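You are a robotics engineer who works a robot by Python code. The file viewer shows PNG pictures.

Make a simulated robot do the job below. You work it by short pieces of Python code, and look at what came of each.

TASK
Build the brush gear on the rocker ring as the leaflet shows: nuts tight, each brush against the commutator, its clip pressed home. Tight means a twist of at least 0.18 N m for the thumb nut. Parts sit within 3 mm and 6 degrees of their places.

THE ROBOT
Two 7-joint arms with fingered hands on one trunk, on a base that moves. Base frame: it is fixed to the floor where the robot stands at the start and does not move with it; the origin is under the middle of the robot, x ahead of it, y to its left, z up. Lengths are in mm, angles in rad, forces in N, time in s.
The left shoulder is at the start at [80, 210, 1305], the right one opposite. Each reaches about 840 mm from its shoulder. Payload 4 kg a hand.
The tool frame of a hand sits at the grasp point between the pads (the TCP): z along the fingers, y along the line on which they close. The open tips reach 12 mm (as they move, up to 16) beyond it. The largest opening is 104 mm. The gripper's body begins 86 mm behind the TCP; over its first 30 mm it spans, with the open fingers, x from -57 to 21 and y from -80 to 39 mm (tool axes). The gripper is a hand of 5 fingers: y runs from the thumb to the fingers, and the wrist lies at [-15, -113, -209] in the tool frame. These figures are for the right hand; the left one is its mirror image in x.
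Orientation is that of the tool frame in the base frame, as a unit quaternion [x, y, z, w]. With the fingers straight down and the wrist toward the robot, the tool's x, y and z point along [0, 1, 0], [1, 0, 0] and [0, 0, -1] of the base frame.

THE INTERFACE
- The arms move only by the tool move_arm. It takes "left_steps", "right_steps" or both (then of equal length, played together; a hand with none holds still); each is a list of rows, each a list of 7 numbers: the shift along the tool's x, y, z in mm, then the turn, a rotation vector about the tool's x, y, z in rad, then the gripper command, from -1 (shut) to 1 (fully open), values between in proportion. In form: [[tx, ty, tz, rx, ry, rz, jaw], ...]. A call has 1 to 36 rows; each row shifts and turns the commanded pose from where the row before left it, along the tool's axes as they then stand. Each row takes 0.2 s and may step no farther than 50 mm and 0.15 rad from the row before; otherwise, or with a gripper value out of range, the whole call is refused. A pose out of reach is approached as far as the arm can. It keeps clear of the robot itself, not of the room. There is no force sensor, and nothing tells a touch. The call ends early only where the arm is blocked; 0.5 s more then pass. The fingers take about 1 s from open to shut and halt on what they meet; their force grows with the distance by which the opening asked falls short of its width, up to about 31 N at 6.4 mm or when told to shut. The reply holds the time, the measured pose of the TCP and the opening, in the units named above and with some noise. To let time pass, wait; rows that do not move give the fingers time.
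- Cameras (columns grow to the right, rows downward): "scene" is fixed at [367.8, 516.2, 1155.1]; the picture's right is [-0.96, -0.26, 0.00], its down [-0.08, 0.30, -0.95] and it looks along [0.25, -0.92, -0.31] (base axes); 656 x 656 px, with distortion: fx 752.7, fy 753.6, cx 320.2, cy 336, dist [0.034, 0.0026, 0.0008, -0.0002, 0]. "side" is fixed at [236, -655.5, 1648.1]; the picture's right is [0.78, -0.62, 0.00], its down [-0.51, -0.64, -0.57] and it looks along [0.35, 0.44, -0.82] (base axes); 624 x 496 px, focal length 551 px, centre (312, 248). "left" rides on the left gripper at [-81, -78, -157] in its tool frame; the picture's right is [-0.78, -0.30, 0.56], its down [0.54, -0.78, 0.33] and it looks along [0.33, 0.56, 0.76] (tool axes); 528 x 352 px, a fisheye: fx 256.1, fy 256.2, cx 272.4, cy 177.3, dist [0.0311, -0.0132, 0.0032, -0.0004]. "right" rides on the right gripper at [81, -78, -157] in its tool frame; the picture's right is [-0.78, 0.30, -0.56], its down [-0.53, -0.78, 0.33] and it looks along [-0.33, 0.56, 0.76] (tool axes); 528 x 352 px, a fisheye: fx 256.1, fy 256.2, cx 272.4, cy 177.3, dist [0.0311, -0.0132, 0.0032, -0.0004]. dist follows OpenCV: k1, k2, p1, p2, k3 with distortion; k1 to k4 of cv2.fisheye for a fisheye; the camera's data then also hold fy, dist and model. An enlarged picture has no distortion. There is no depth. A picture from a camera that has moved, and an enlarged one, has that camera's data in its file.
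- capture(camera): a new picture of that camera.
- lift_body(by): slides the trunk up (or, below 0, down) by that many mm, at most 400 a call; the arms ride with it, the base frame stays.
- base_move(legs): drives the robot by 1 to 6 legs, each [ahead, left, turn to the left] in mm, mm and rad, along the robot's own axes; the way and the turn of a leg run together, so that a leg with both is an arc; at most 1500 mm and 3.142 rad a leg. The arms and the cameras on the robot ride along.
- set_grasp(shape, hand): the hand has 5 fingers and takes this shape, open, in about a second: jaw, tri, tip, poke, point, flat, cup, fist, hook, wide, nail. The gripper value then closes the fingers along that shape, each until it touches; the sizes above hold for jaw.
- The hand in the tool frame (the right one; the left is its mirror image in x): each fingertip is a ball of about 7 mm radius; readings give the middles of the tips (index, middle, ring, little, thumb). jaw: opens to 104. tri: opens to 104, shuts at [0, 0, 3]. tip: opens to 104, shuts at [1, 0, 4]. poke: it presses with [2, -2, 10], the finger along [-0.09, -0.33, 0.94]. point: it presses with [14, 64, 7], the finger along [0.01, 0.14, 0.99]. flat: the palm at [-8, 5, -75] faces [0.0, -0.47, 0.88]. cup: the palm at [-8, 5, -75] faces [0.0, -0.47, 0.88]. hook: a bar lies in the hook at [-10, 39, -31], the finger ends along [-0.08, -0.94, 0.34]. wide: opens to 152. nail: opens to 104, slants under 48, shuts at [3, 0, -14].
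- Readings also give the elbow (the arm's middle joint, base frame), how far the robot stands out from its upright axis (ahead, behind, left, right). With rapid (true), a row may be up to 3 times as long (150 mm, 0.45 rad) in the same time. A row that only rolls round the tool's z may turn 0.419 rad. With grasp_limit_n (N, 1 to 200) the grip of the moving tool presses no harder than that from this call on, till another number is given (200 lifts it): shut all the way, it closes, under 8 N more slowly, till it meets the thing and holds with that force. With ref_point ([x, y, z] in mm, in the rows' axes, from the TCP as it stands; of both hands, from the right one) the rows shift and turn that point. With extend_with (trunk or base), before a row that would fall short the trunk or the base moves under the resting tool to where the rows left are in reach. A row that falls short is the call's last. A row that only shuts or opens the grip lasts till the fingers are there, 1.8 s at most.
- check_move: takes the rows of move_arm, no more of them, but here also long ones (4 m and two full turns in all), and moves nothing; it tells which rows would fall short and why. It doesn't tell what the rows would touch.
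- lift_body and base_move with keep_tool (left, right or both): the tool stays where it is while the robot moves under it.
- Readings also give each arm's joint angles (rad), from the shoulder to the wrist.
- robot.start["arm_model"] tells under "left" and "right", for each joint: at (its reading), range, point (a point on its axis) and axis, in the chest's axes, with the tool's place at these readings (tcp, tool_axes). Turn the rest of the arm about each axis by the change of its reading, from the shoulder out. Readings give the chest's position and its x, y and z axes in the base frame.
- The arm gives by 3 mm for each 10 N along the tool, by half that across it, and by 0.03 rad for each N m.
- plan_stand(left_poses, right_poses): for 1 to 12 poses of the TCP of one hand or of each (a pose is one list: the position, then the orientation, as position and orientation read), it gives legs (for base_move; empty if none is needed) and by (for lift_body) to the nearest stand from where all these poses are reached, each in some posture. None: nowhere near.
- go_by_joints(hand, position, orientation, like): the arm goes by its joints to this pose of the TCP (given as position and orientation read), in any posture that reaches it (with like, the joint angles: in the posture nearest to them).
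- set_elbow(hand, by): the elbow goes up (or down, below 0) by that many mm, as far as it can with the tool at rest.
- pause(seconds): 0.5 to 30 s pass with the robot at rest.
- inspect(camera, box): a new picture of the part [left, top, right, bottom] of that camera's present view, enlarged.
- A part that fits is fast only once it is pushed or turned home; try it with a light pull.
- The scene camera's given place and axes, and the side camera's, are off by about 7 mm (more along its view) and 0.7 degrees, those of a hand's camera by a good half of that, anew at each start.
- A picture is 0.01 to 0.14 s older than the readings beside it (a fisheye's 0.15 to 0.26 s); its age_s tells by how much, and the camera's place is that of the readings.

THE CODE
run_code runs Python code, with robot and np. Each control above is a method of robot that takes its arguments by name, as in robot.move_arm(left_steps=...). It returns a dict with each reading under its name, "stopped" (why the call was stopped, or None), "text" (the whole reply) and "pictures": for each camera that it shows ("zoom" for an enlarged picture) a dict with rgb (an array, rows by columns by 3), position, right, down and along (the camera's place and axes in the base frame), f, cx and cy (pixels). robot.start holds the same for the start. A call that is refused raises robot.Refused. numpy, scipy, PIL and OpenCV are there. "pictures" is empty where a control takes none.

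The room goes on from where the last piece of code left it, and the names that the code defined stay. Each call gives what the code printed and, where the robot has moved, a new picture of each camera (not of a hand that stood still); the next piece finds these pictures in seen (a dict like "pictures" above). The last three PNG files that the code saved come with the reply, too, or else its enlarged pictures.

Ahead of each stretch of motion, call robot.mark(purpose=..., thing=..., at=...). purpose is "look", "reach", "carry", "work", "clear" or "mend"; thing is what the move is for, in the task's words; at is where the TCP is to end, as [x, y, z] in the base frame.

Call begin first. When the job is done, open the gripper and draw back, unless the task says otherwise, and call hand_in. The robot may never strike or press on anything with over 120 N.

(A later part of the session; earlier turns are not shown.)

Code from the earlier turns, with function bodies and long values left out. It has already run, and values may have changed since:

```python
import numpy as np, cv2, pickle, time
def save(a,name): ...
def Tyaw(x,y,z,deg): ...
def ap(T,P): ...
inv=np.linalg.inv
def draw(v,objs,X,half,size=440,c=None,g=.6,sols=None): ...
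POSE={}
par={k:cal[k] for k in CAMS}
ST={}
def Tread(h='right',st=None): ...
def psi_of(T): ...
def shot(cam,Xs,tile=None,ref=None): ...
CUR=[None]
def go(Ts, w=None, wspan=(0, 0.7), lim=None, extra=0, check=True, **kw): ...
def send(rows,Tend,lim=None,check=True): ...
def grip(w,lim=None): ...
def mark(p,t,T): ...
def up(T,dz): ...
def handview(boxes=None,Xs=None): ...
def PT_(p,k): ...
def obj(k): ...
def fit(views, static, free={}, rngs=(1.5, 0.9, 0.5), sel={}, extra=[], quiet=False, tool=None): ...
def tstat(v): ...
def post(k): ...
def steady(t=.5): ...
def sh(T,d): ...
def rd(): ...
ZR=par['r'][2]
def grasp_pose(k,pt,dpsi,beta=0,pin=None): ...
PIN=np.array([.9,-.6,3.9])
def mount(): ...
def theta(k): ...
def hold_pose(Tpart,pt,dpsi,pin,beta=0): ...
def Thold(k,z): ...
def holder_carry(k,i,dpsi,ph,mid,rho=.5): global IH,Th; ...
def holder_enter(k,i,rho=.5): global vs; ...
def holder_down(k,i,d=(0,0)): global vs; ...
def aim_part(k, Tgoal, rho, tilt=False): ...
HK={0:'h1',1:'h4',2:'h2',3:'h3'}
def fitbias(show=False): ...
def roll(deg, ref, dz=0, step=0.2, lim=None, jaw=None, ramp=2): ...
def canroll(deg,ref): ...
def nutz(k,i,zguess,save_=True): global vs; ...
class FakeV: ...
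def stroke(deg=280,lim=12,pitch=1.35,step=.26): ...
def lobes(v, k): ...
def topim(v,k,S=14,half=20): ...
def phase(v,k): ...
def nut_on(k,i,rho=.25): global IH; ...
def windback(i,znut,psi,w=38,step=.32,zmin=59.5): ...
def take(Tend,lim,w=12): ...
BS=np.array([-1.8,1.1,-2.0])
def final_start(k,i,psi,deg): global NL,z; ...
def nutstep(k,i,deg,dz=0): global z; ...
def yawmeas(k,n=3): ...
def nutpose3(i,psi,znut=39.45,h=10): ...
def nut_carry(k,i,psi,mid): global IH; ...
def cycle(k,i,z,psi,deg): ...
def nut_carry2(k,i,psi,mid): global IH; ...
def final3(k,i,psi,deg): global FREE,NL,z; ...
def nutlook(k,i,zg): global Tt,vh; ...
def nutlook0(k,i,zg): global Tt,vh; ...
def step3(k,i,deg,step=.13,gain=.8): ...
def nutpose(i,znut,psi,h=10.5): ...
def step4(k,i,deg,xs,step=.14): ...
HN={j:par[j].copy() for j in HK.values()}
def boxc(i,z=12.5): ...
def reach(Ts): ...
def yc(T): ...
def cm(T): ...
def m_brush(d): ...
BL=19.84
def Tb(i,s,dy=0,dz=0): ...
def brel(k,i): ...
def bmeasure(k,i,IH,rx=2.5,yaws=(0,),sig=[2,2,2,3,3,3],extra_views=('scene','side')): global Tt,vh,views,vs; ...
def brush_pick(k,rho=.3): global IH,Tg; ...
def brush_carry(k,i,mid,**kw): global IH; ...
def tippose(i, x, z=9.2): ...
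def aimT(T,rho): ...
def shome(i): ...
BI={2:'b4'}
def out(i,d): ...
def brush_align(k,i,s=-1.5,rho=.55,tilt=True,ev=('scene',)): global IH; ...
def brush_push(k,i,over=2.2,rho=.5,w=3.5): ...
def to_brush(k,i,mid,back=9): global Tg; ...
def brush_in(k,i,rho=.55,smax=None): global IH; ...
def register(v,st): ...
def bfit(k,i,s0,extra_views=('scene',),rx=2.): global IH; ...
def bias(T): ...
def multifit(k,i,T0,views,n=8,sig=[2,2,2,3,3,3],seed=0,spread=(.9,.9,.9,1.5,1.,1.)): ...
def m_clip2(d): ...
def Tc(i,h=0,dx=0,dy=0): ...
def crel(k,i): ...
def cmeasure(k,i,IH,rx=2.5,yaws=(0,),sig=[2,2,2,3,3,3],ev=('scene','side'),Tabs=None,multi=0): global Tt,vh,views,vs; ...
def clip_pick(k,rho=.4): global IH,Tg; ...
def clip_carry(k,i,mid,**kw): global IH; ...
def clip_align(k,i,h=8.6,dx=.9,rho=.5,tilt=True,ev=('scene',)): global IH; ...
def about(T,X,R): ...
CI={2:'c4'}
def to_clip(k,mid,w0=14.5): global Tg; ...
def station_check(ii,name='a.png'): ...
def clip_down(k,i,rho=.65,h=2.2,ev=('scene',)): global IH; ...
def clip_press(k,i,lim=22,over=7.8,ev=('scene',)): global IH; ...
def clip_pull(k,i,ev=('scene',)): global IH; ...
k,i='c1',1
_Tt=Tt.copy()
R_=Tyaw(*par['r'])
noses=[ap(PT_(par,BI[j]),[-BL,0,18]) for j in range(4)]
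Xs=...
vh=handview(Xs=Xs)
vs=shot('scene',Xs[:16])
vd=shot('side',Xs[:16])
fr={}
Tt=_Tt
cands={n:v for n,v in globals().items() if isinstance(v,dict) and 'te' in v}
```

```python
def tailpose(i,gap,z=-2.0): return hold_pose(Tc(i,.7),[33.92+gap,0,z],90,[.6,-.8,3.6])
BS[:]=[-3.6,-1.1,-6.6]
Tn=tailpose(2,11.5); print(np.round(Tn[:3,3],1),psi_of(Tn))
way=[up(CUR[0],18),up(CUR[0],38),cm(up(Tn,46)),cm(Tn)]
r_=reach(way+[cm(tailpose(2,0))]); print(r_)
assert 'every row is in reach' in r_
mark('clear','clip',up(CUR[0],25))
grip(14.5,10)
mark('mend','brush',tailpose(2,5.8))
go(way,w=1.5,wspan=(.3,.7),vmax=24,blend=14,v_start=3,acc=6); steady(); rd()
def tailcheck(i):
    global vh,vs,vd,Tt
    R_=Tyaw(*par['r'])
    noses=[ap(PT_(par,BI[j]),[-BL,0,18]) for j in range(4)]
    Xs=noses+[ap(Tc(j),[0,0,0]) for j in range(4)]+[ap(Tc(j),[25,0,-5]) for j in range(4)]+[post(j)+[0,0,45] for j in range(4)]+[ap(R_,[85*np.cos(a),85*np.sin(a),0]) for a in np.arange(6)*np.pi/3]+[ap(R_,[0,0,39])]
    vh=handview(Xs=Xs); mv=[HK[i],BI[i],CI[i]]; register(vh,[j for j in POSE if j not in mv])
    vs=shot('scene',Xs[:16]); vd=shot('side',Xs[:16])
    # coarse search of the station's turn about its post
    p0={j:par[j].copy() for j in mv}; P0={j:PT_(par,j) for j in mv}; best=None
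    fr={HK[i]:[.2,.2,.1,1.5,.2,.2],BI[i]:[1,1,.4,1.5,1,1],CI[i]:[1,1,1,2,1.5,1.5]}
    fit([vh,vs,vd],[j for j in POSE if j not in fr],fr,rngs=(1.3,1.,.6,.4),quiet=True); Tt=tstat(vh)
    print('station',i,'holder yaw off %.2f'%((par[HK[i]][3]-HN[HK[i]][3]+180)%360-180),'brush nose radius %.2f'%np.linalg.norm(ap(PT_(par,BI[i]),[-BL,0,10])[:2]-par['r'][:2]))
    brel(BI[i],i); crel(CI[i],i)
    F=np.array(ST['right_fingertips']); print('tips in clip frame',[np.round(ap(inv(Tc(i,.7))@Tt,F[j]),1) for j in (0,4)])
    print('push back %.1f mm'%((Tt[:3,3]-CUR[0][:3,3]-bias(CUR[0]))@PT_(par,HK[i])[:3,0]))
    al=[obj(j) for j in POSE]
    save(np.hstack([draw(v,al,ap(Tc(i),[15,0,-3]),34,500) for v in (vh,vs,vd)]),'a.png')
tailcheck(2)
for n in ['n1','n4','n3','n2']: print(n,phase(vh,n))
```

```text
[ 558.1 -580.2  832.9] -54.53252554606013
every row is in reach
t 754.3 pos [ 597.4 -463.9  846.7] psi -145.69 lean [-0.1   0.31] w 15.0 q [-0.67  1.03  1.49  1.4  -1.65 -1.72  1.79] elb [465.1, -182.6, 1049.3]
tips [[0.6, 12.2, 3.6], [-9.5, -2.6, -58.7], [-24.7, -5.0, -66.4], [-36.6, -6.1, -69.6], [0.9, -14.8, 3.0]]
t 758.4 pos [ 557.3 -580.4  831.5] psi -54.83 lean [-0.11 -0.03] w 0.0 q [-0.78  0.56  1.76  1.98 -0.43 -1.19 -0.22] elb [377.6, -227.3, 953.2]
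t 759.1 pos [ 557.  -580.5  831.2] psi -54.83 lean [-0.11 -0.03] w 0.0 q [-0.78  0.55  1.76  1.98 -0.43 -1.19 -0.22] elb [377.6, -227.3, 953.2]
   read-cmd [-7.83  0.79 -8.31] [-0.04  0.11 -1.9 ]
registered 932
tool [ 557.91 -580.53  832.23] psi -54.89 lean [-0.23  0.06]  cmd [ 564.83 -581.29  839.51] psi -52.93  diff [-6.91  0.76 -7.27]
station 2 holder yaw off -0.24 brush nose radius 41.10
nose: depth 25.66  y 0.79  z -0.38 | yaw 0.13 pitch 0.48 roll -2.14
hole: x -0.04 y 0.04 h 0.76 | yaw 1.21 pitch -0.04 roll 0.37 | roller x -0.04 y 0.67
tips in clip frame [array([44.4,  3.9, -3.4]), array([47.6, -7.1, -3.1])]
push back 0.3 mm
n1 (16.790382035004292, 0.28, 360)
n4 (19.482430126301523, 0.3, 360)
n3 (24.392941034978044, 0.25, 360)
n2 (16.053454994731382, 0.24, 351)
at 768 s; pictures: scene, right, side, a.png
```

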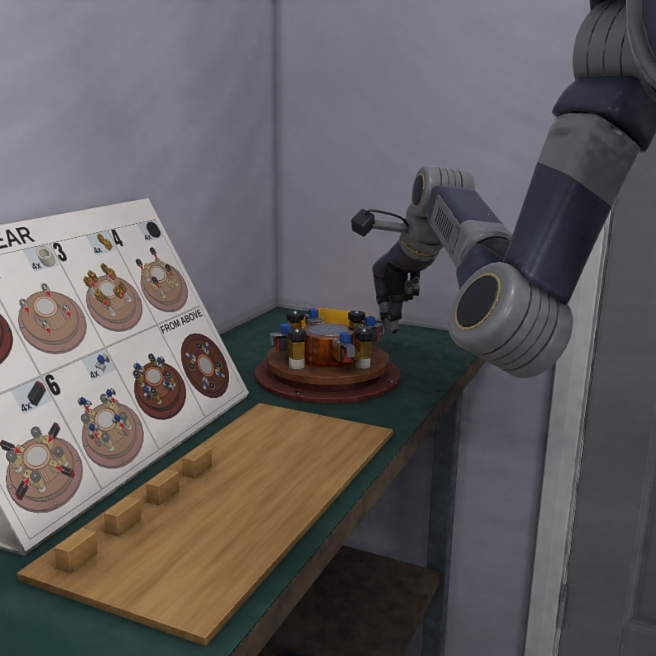

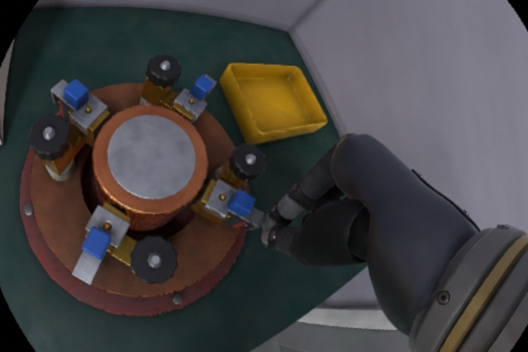

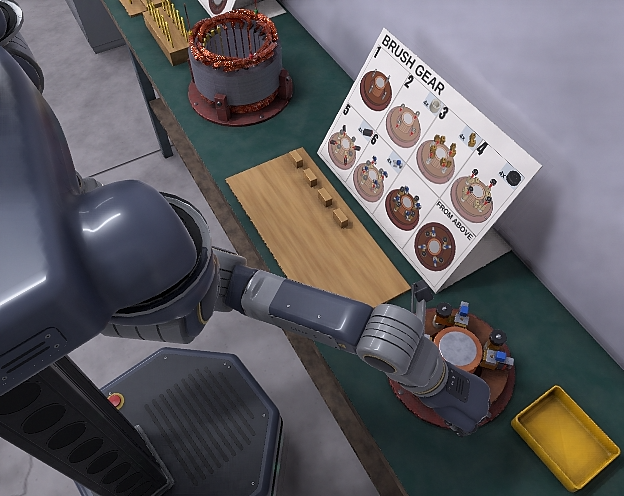

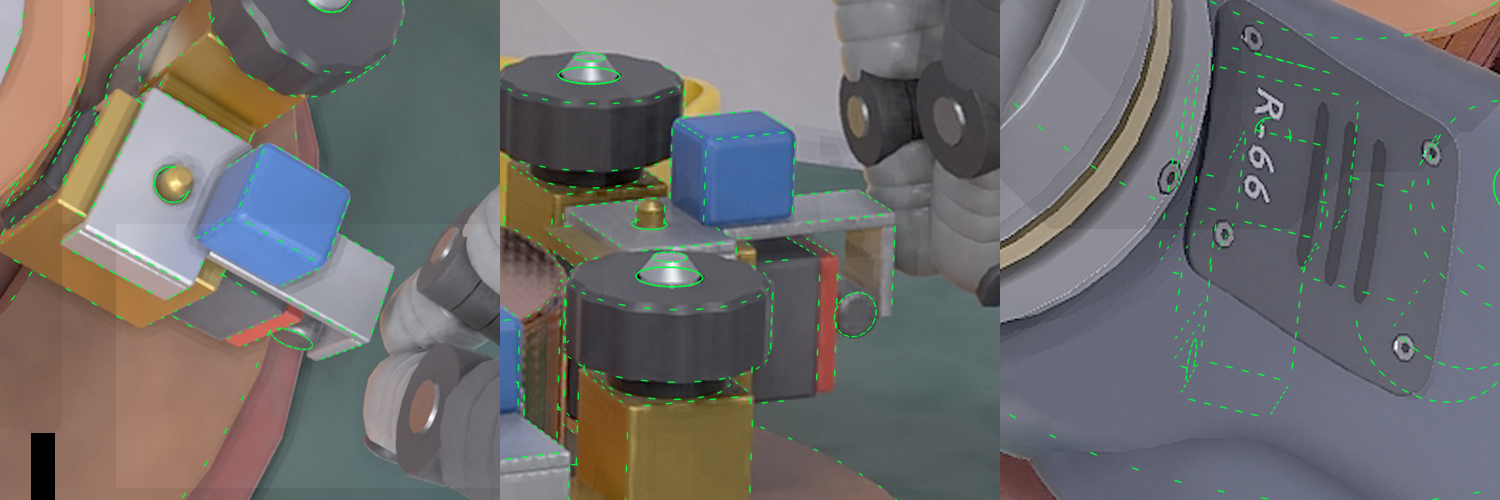

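```python
Rc=Tc(2)[:3,:3]
Tend=sh(CUR[0],Rc@np.array([-7.2,-1.2,.3]))
go([Tend],vmax=2.2,acc=1.2,v_start=.8,v_end=.6); steady(); rd()
tailcheck(2); print(phase(vh,'n3'))
```

```text
t 769.9 pos [ 562.1 -575.9  831.2] psi -55.09 lean [-0.11 -0.03] w 0.0 q [-0.81  0.56  1.77  1.98 -0.45 -1.18 -0.2 ] elb [377.2, -227.2, 953.4]
t 770.5 pos [ 562.3 -575.5  831.2] psi -54.83 lean [-0.11 -0.03] w 0.0 q [-0.81  0.56  1.77  1.98 -0.45 -1.18 -0.2 ] elb [375.3, -223.0, 952.9]
   read-cmd [-7.69  0.63 -8.61] [-0.04  0.11 -1.9 ]
registered 861
tool [ 561.05 -575.12  831.36] psi -55.00 lean [-0.17 -0.12]  cmd [ 569.99 -576.13  839.81] psi -52.93  diff [-8.94  1.01 -8.45]
station 2 holder yaw off -1.67 brush nose radius 40.23
nose: depth 25.59  y -0.29  z -0.23 | yaw 2.16 pitch 0.87 roll -1.72
hole: x -0.15 y -0.29 h 0.87 | yaw 1.57 pitch 0.07 roll 0.31 | roller x -0.18 y 0.48
tips in clip frame [array([39.7,  3.1, -3.7]), array([44.2, -7.8, -4.2])]
push back 1.8 mm
(24.685237580322806, 0.25, 360)
at 772 s; pictures: scene, right, side, a.png
```

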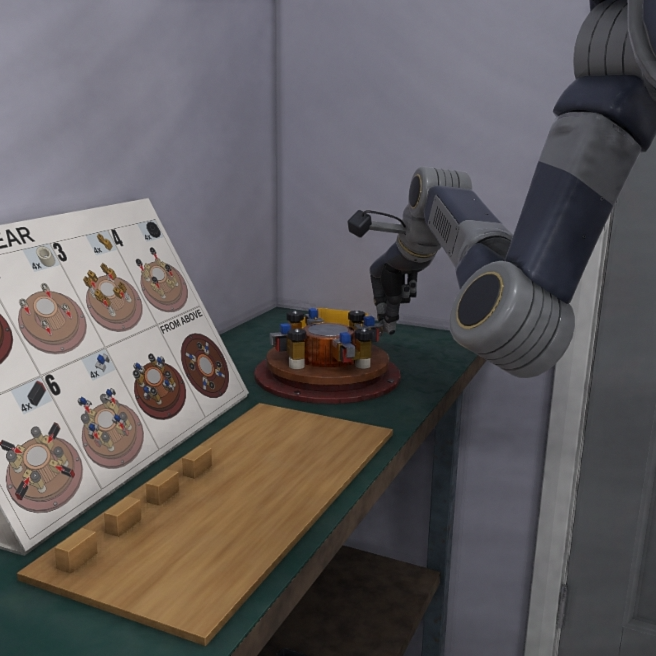

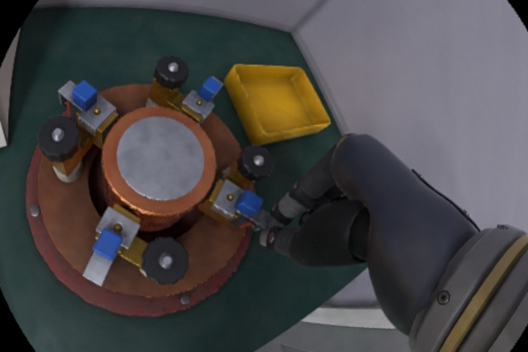

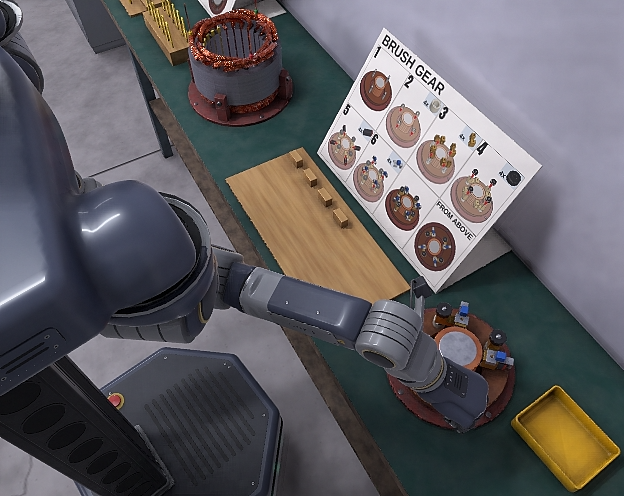

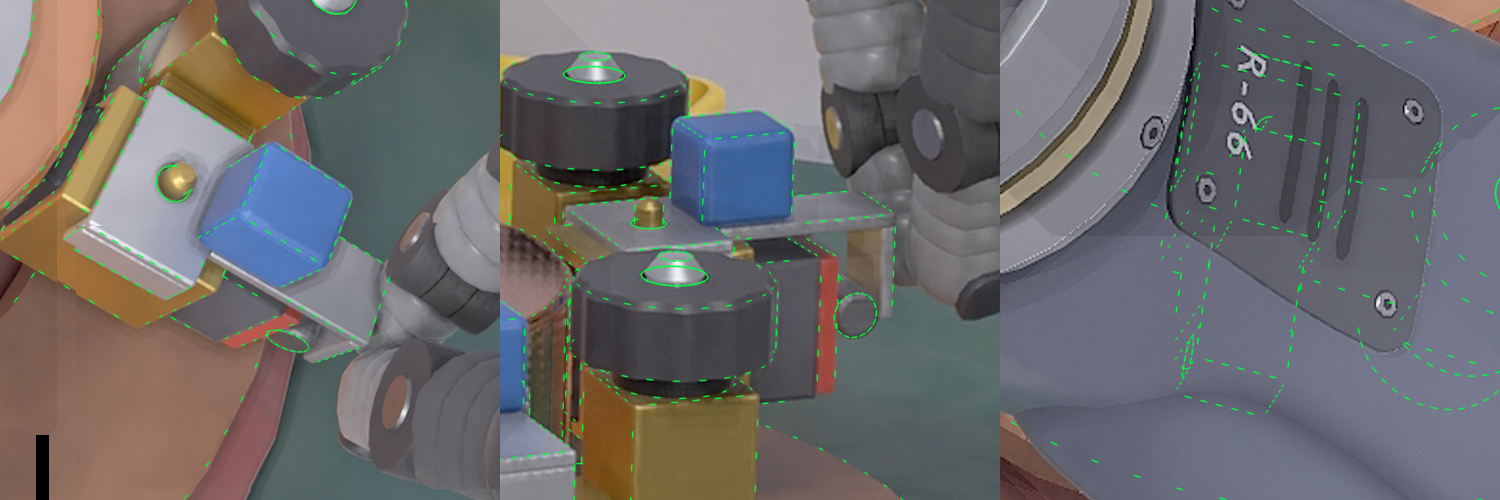

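```python
Rc=Tc(2)[:3,:3]
go([sh(CUR[0],Rc@np.array([-1.3,0,.3]))],vmax=1,acc=.6,v_start=.5,v_end=.4); steady(); rd()
tailcheck(2); print(phase(vh,'n3'))
VT=type(vh)
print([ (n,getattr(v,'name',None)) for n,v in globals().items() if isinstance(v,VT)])
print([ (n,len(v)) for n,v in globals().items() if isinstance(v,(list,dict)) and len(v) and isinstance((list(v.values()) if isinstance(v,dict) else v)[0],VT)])
```

```text
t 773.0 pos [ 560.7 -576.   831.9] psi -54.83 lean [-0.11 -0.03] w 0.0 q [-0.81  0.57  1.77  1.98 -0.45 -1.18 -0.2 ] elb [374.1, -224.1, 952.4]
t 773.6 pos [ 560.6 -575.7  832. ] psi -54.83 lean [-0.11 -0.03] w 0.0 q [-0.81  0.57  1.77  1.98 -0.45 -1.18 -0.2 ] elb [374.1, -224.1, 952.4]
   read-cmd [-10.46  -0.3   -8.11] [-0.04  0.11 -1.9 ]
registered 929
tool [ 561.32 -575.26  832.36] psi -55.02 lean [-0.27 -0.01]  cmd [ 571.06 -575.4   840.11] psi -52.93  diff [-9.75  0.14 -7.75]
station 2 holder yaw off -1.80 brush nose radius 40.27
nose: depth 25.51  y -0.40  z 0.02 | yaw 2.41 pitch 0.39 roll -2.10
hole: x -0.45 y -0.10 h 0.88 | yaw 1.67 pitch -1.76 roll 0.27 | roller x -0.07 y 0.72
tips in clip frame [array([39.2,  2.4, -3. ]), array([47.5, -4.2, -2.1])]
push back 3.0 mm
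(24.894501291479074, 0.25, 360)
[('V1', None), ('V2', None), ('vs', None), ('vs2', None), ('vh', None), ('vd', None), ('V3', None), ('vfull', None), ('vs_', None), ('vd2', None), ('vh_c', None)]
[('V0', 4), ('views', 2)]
at 787 s; pictures: scene, side, a.png
```

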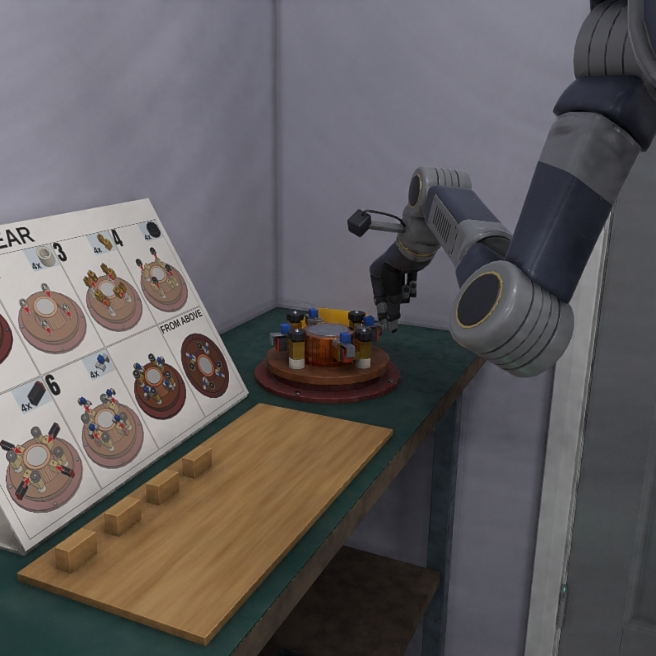

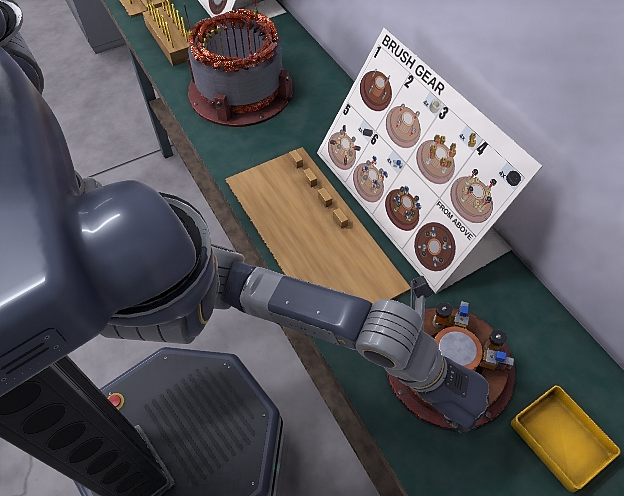

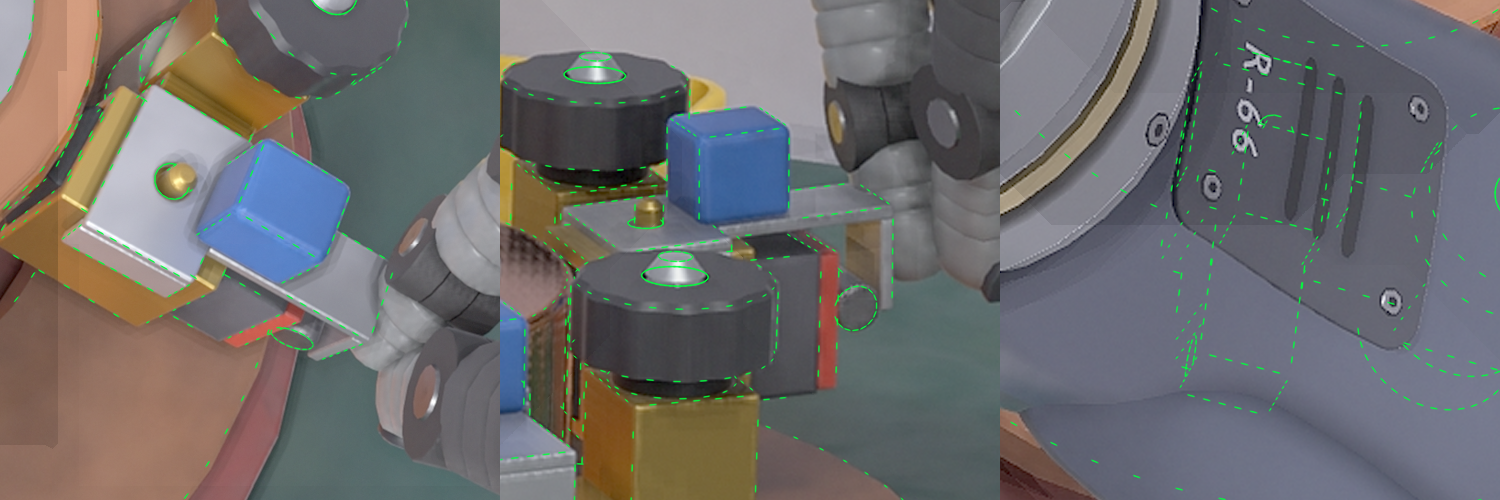

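```python
Rc=Tc(2)[:3,:3]
mark('clear','clip',sh(CUR[0],Rc@np.array([9,0,-1.2])))
go([sh(CUR[0],Rc@np.array([1.2,0,-1.2])),sh(CUR[0],Rc@np.array([9,0,-1.2]))],w=10,wspan=(.6,1),vmax=2.5,acc=1.2,blend=.3,v_start=.6); steady(); rd()
tailcheck(2); print(phase(vh,'n3'))
```

```text
t 788.9 pos [ 556.5 -580.4  830.7] psi -54.83 lean [0. 0.] w 9.5 q [-0.8   0.55  1.78  1.98 -0.42 -1.18 -0.21] elb [372.8, -228.4, 952.4]
t 789.4 pos [ 556.2 -580.5  830.4] psi -54.83 lean [0. 0.] w 10.7 q [-0.8   0.55  1.78  1.98 -0.42 -1.18 -0.21] elb [374.1, -226.6, 950.2]
   read-cmd [-7.4  -0.07 -8.5 ] [ 0.   0.  -1.9]
registered 949
tool [ 556.45 -579.35  830.41] psi -54.88 lean [-0.2   0.06]  cmd [ 563.6  -580.43  838.9 ] psi -52.93  diff [-7.16  1.08 -8.49]
station 2 holder yaw off -1.82 brush nose radius 40.18
nose: depth 25.56  y -0.59  z -0.22 | yaw 2.67 pitch 0.83 roll -2.19
hole: x 0.05 y -0.10 h 0.57 | yaw 1.55 pitch -0.04 roll 0.09 | roller x 0.05 y 0.62
tips in clip frame [array([47. , 12.6, -5.2]), array([ 48.8, -11.8,  -4. ])]
push back 0.3 mm
(24.06587845315825, 0.26, 360)
at 789 s; pictures: scene, right, side, a.png
```

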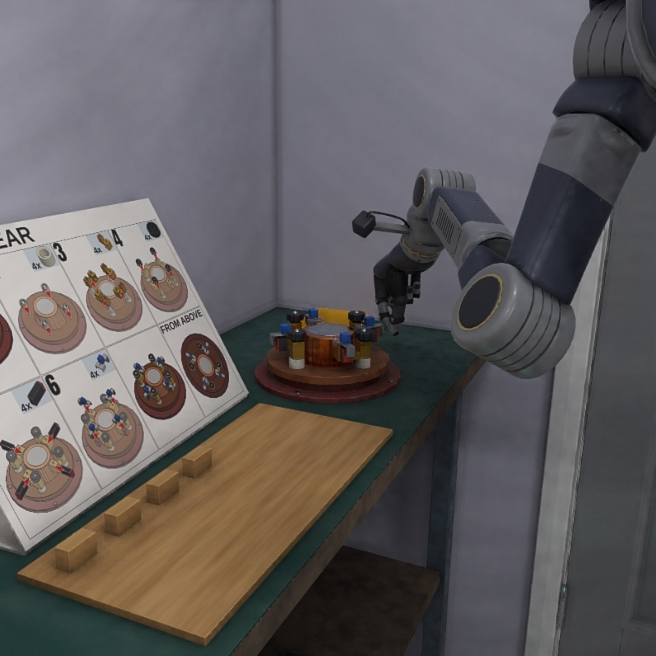

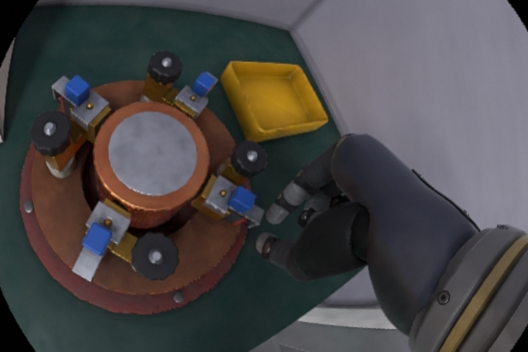

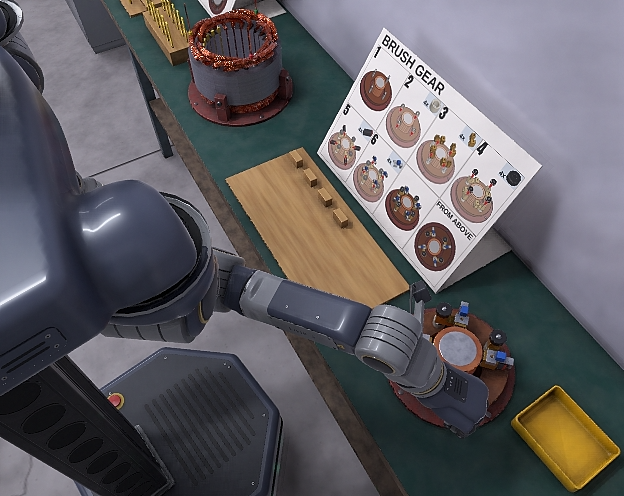

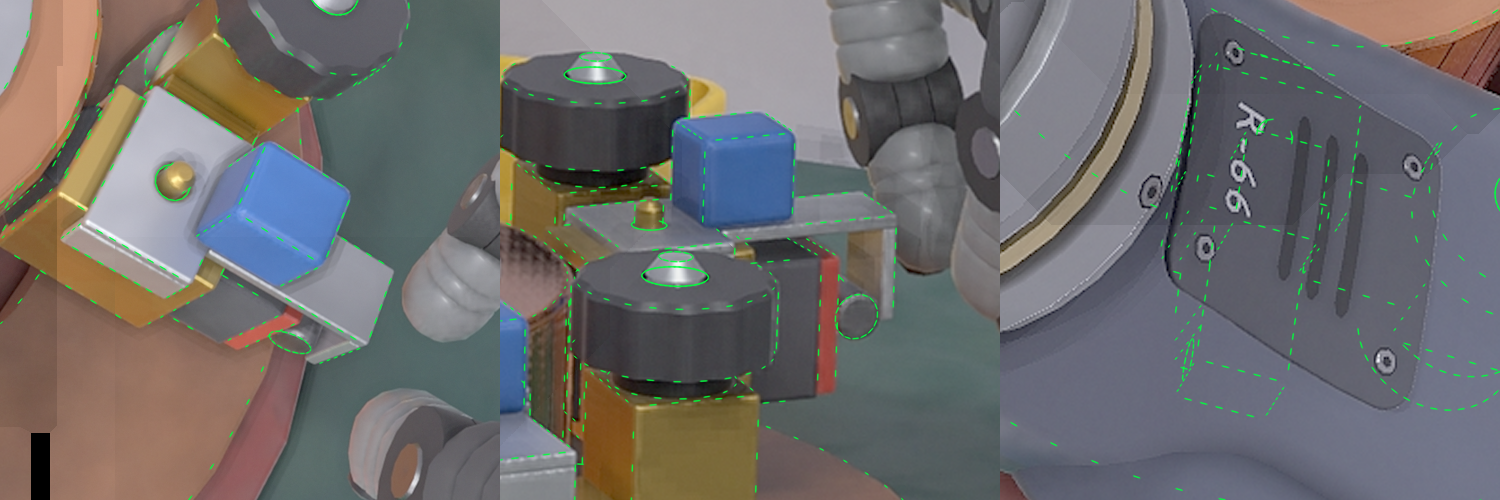

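```python
R_=Tyaw(*par['r'])
Xs=[ap(Tc(j),[0,0,0]) for j in range(4)]+[ap(Tc(j),[25,0,-5]) for j in range(4)]+[post(j)+[0,0,45] for j in range(4)]+[ap(R_,[85*np.cos(a),85*np.sin(a),0]) for a in np.arange(6)*np.pi/3]+[ap(R_,[0,0,39])]
for rep in range(3):
    vh=handview(Xs=Xs); register(vh,list(POSE)); vs=shot('scene',Xs[:12])
    fr={}
    for j in range(4): fr[HK[j]]=[.2,.2,.1,1.5,.2,.2]; fr[BI[j]]=[1,1,.4,1.5,1,1]; fr[CI[j]]=[1,1,1,2,1.5,1.5]
    fit([vh,vs],[j for j in POSE if j not in fr],fr,rngs=(.6,.4),quiet=True)
    for j in range(4):
        print(j,'holder z %.2f clip z %.2f'%(par[HK[j]][2]-ZR,par[CI[j]][2]-ZR),'nose r %.2f'%np.linalg.norm(ap(PT_(par,BI[j]),[-BL,0,10])[:2]-par['r'][:2]),end=' '); crel(CI[j],j)
Tt=tstat(vh)
```

```text
registered 1113
0 holder z 13.92 clip z 39.86 nose r 40.00 hole: x -0.00 y -0.07 h 0.77 | yaw -0.79 pitch -0.25 roll -0.20 | roller x 0.05 y -0.47
1 holder z 13.84 clip z 39.78 nose r 40.16 hole: x -0.01 y -0.07 h 0.71 | yaw 1.87 pitch -0.23 roll 0.18 | roller x 0.03 y 0.82
2 holder z 13.83 clip z 39.74 nose r 40.17 hole: x 0.04 y -0.11 h 0.59 | yaw 1.62 pitch -0.07 roll 0.10 | roller x 0.04 y 0.65
3 holder z 13.80 clip z 39.87 nose r 39.91 hole: x -0.23 y -0.03 h 0.82 | yaw 1.24 pitch -0.30 roll -0.55 | roller x -0.17 y 0.40
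registered 1148
0 holder z 13.92 clip z 39.84 nose r 40.00 hole: x 0.01 y -0.08 h 0.77 | yaw -0.80 pitch -0.34 roll -0.17 | roller x 0.08 y -0.48
1 holder z 13.83 clip z 39.80 nose r 40.16 hole: x -0.01 y -0.08 h 0.77 | yaw 1.77 pitch -0.15 roll 0.21 | roller x 0.01 y 0.77
2 holder z 13.81 clip z 39.73 nose r 40.18 hole: x 0.03 y -0.10 h 0.61 | yaw 1.58 pitch -0.07 roll 0.08 | roller x 0.04 y 0.63
3 holder z 13.81 clip z 39.84 nose r 39.66 hole: x -0.23 y -0.04 h 0.79 | yaw 1.26 pitch -0.43 roll -0.62 | roller x -0.14 y 0.39
registered 1144
0 holder z 13.93 clip z 39.86 nose r 40.01 hole: x 0.02 y -0.07 h 0.78 | yaw -0.84 pitch -0.30 roll -0.15 | roller x 0.08 y -0.48
1 holder z 13.82 clip z 39.80 nose r 40.17 hole: x -0.01 y -0.08 h 0.78 | yaw 1.73 pitch -0.13 roll 0.23 | roller x 0.00 y 0.75
2 holder z 13.82 clip z 39.74 nose r 40.17 hole: x 0.03 y -0.11 h 0.60 | yaw 1.61 pitch -0.07 roll 0.10 | roller x 0.04 y 0.64
3 holder z 13.81 clip z 39.84 nose r 39.48 hole: x -0.25 y -0.05 h 0.78 | yaw 1.28 pitch -0.46 roll -0.65 | roller x -0.15 y 0.38
tool [ 556.42 -579.32  830.44] psi -54.86 lean [-0.21  0.06]  cmd [ 563.6  -580.43  838.9 ] psi -52.93  diff [-7.18  1.11 -8.46]
at 789 s; pictures: 3313_zoom.png, 3314_zoom.png, 3315_zoom.png
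```

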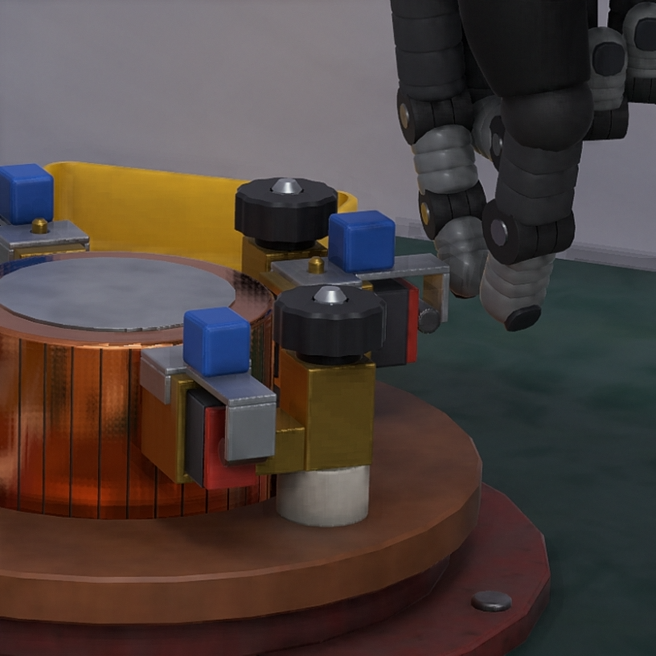

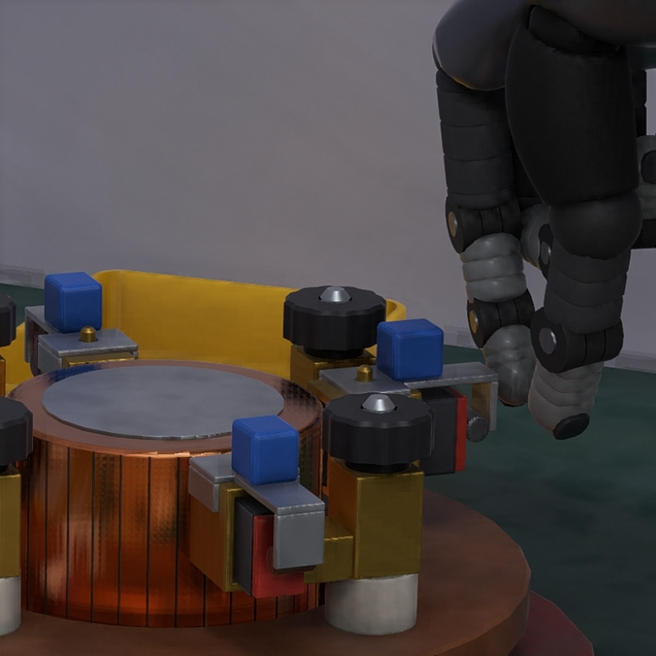

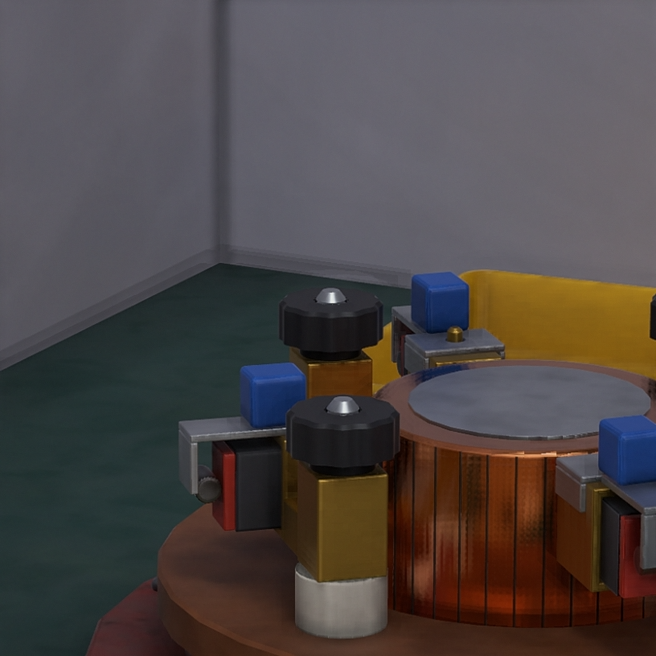

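```python
k,i='c4',2
print(bias(CUR[0])); BS[:]=[-3.7,-1.1,-7.8]; print(bias(CUR[0]))
Tk=hold_pose(PT_(par,k),[15.2,-.2,10.8],90,PIN); T=aimT(Tk,.5)
Rc=PT_(par,k)[:3,:3]
mark('mend','clip',Tk)
go([sh(T,Rc@np.array([24,0,1.])),T],w=15,wspan=(0,.3),vmax=8,acc=4,blend=7,v_end=1.2); steady(); rd()
tailcheck(2)
```

```text
[-6.73  1.01 -6.6 ]
[-6.83  1.01 -7.8 ]
t 791.2 pos [ 583.6 -561.8  847.4] psi -54.62 lean [-0.22 -0.07] w 15.8 q [-0.78  0.61  1.67  1.97 -0.55 -1.2  -0.15] elb [384.1, -218.9, 960.8]
t 791.7 pos [ 583.5 -561.7  847.5] psi -54.62 lean [-0.22 -0.07] w 15.4 q [-0.79  0.61  1.67  1.97 -0.55 -1.2  -0.15] elb [384.1, -218.9, 960.8]
   read-cmd [-6.31  1.07 -6.67] [-0.07  0.22 -2.14]
registered 945
tool [ 582.33 -561.94  847.59] psi -54.52 lean [-0.27 -0.03]  cmd [ 589.81 -562.77  854.17] psi -52.48  diff [-7.48  0.83 -6.58]
station 2 holder yaw off -1.94 brush nose radius 40.26
nose: depth 25.54  y -0.55  z 0.30 | yaw 2.73 pitch 1.88 roll -2.32
hole: x -0.04 y -0.15 h 0.71 | yaw 1.45 pitch -0.25 roll 0.17 | roller x 0.00 y 0.54
tips in clip frame [array([15.5, 12.9, 12.8]), array([ 16.9, -15.7,  13.7])]
push back 0.7 mm
at 792 s; pictures: scene, right, side, a.png
```

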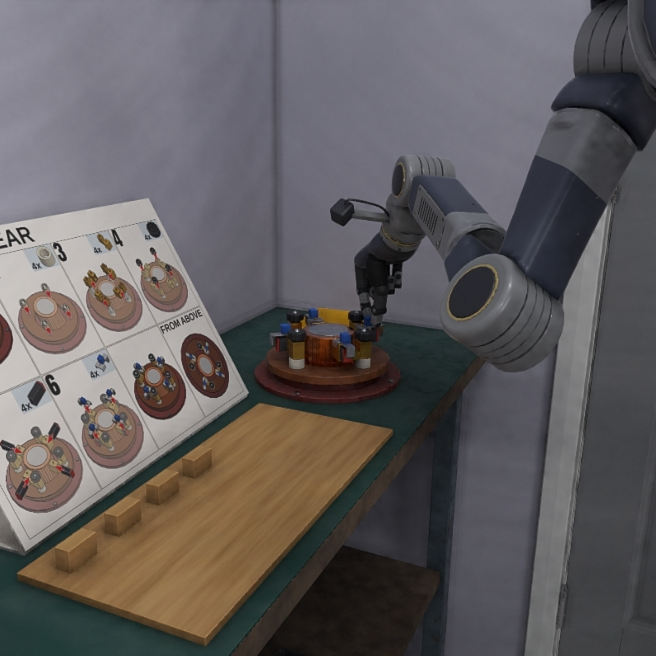

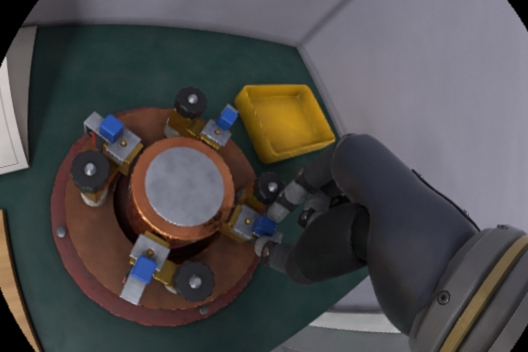

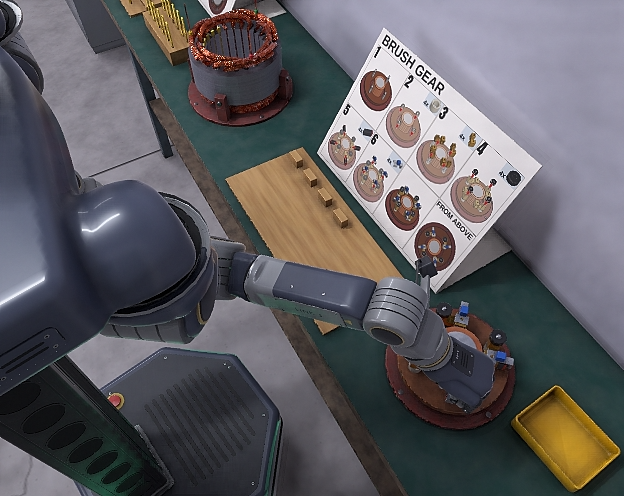

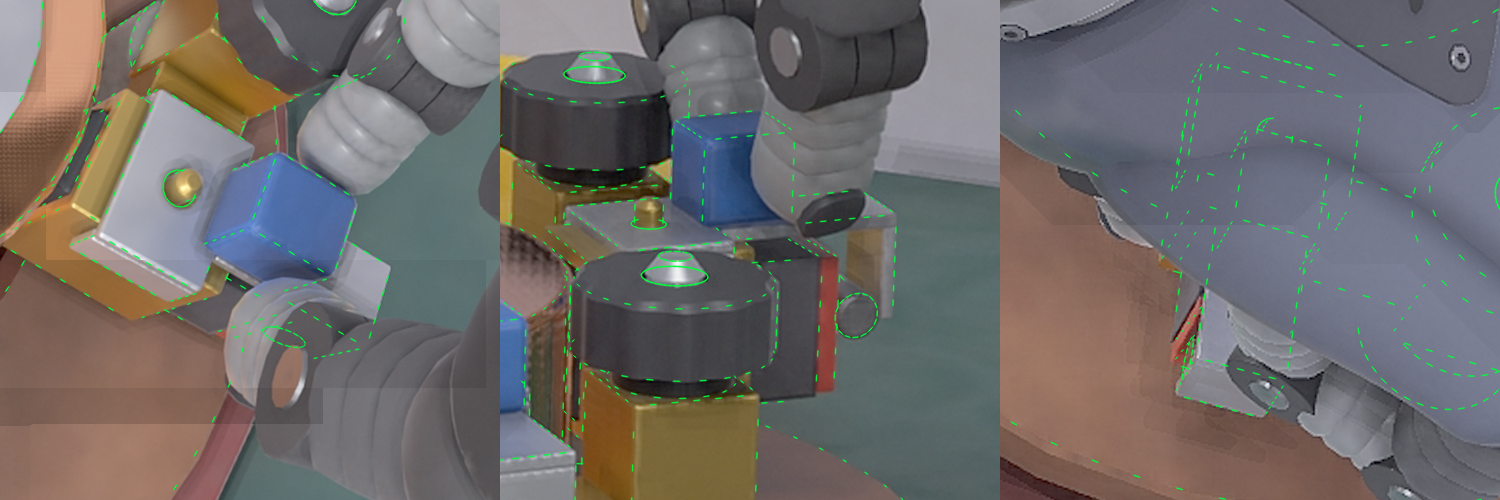

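```python
Rc=PT_(par,k)[:3,:3]
go([sh(CUR[0],Rc@np.array([-1.6,.7,-3.2]))],vmax=2,acc=1.2,v_start=.8,v_end=.6)
grip(0,20); rd(); z0=Tread()[2,3]-CUR[0][2,3]
assert 3<ST['right_width']<11
go([sh(up(CUR[0],4.0),Rc@np.array([-.3,0,0]))],vmax=2,acc=1.2,v_end=.8); steady(); rd()
tailcheck(2); print('z give',z0,Tread()[2,3]-CUR[0][2,3],Tt[2,3]-CUR[0][2,3])
```

```text
t 792.5 pos [ 582.5 -561.6  847.2] psi -54.47 lean [-0.04 -0.25] w 14.7 q [-0.8   0.61  1.67  1.97 -0.54 -1.2  -0.15] elb [382.5, -217.0, 959.5]
t 793.6 pos [ 583.8 -561.2  843.1] psi -54.25 lean [-0.11 -0.04] w 7.9 q [-0.79  0.61  1.67  1.97 -0.54 -1.2  -0.15] elb [382.5, -217.0, 959.5]
tips [[0.6, 9.4, 3.1], [-9.3, -2.6, -51.9], [-25.0, -6.2, -59.8], [-35.3, -7.6, -66.3], [-0.1, -10.7, 2.7]]
   read-cmd [-7.72  1.23 -7.87] [-0.04  0.11 -1.77]
t 794.5 pos [ 583.9 -561.1  844.3] psi -54.14 lean [-0.29  0.15] w 7.7 q [-0.78  0.61  1.66  1.97 -0.54 -1.21 -0.15] elb [387.3, -218.5, 958.7]
t 795.0 pos [ 583.9 -561.2  844.3] psi -54.14 lean [-0.29  0.15] w 7.7 q [-0.78  0.61  1.67  1.97 -0.54 -1.21 -0.15] elb [387.3, -218.5, 958.7]
   read-cmd [ -7.86   1.05 -10.67] [ 0.14  0.29 -1.66]
registered 913
tool [ 583.8  -561.27  844.93] psi -54.16 lean [-0.42  0.29]  cmd [ 591.76 -562.25  854.97] psi -52.48  diff [ -7.96   0.99 -10.04]
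station 2 holder yaw off -1.84 brush nose radius 40.24
nose: depth 25.61  y -0.61  z 0.44 | yaw 2.94 pitch 2.15 roll -2.54
hole: x -0.14 y -0.03 h 0.87 | yaw -0.15 pitch -0.43 roll 0.22 | roller x -0.04 y -0.05
tips in clip frame [array([14.1, 10. , 10.4]), array([ 15.4, -10.1,  11. ])]
push back 1.0 mm
z give -7.868073680963107 -10.667283620244575 -10.037143120805126
at 795 s; pictures: scene, right, side, a.png
```

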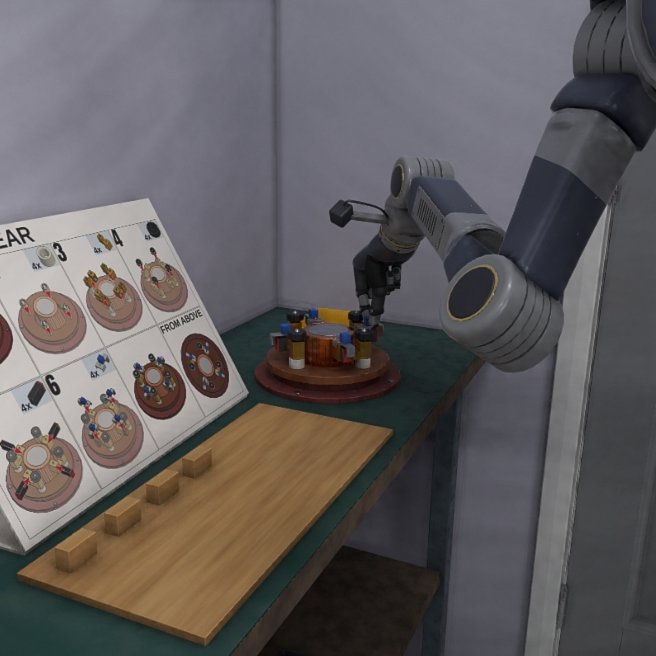

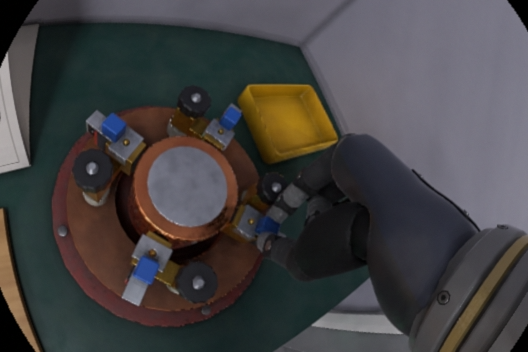

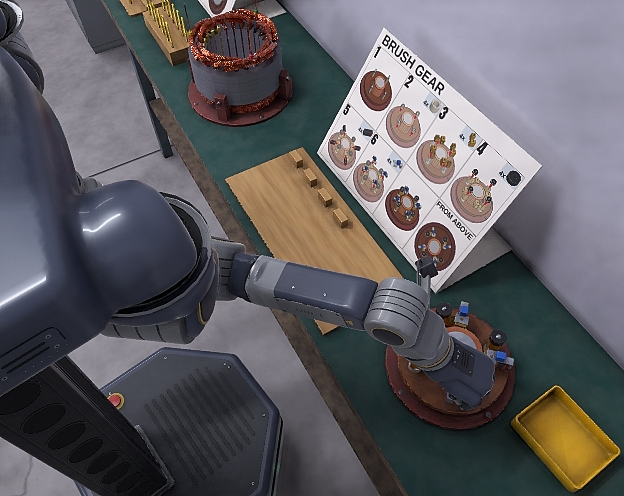

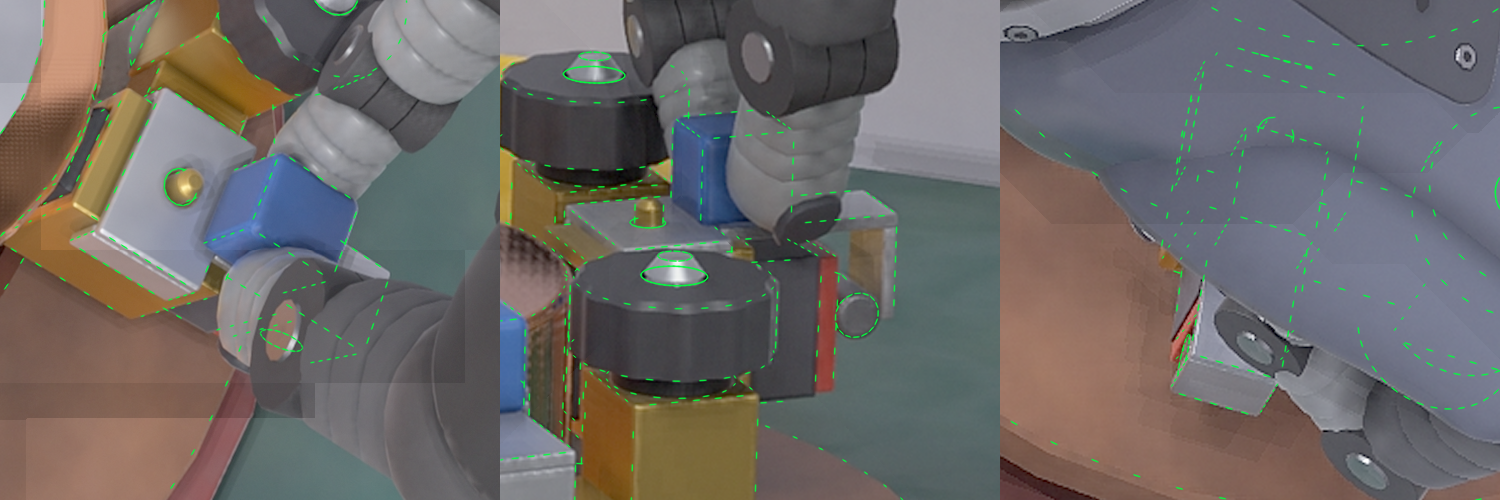

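```python
Tend=sh(CUR[0],[-95,-10,150])
way=[up(CUR[0],20),up(CUR[0],60),Tend]
r_=reach(way); print(r_); assert 'every row is in reach' in r_
mark('clear','brush gear',Tend)
grip(14.5,10)
go(way,w=104,wspan=(.25,.9),vmax=30,blend=20,v_start=3,acc=7); steady(); rd()
```

```text
every row is in reach
t 796.3 pos [ 583.4 -561.4  845.4] psi -54.14 lean [-0.29  0.15] w 13.3 q [-0.78  0.61  1.66  1.97 -0.54 -1.21 -0.15] elb [387.3, -218.5, 958.7]
tips [[1.5, 11.1, 3.0], [-8.6, -1.5, -59.0], [-25.3, -4.9, -65.2], [-36.6, -5.8, -69.7], [-0.1, -13.7, 2.6]]
t 798.8 pos [ 490.  -566.8  997.6] psi -54.00 lean [-0.14  0.07] w 99.2 q [-0.29  0.87  1.21  2.38 -0.73 -1.81 -0.65] elb [486.6, -272.6, 1006.4]
t 799.3 pos [ 490.2 -566.8  997.4] psi -54.00 lean [-0.14  0.07] w 99.4 q [-0.29  0.87  1.21  2.38 -0.73 -1.81 -0.65] elb [486.6, -272.6, 1006.4]
   read-cmd [-6.56  5.45 -7.57] [ 0.07  0.15 -1.52]
at 799 s; pictures: scene, right, side
```

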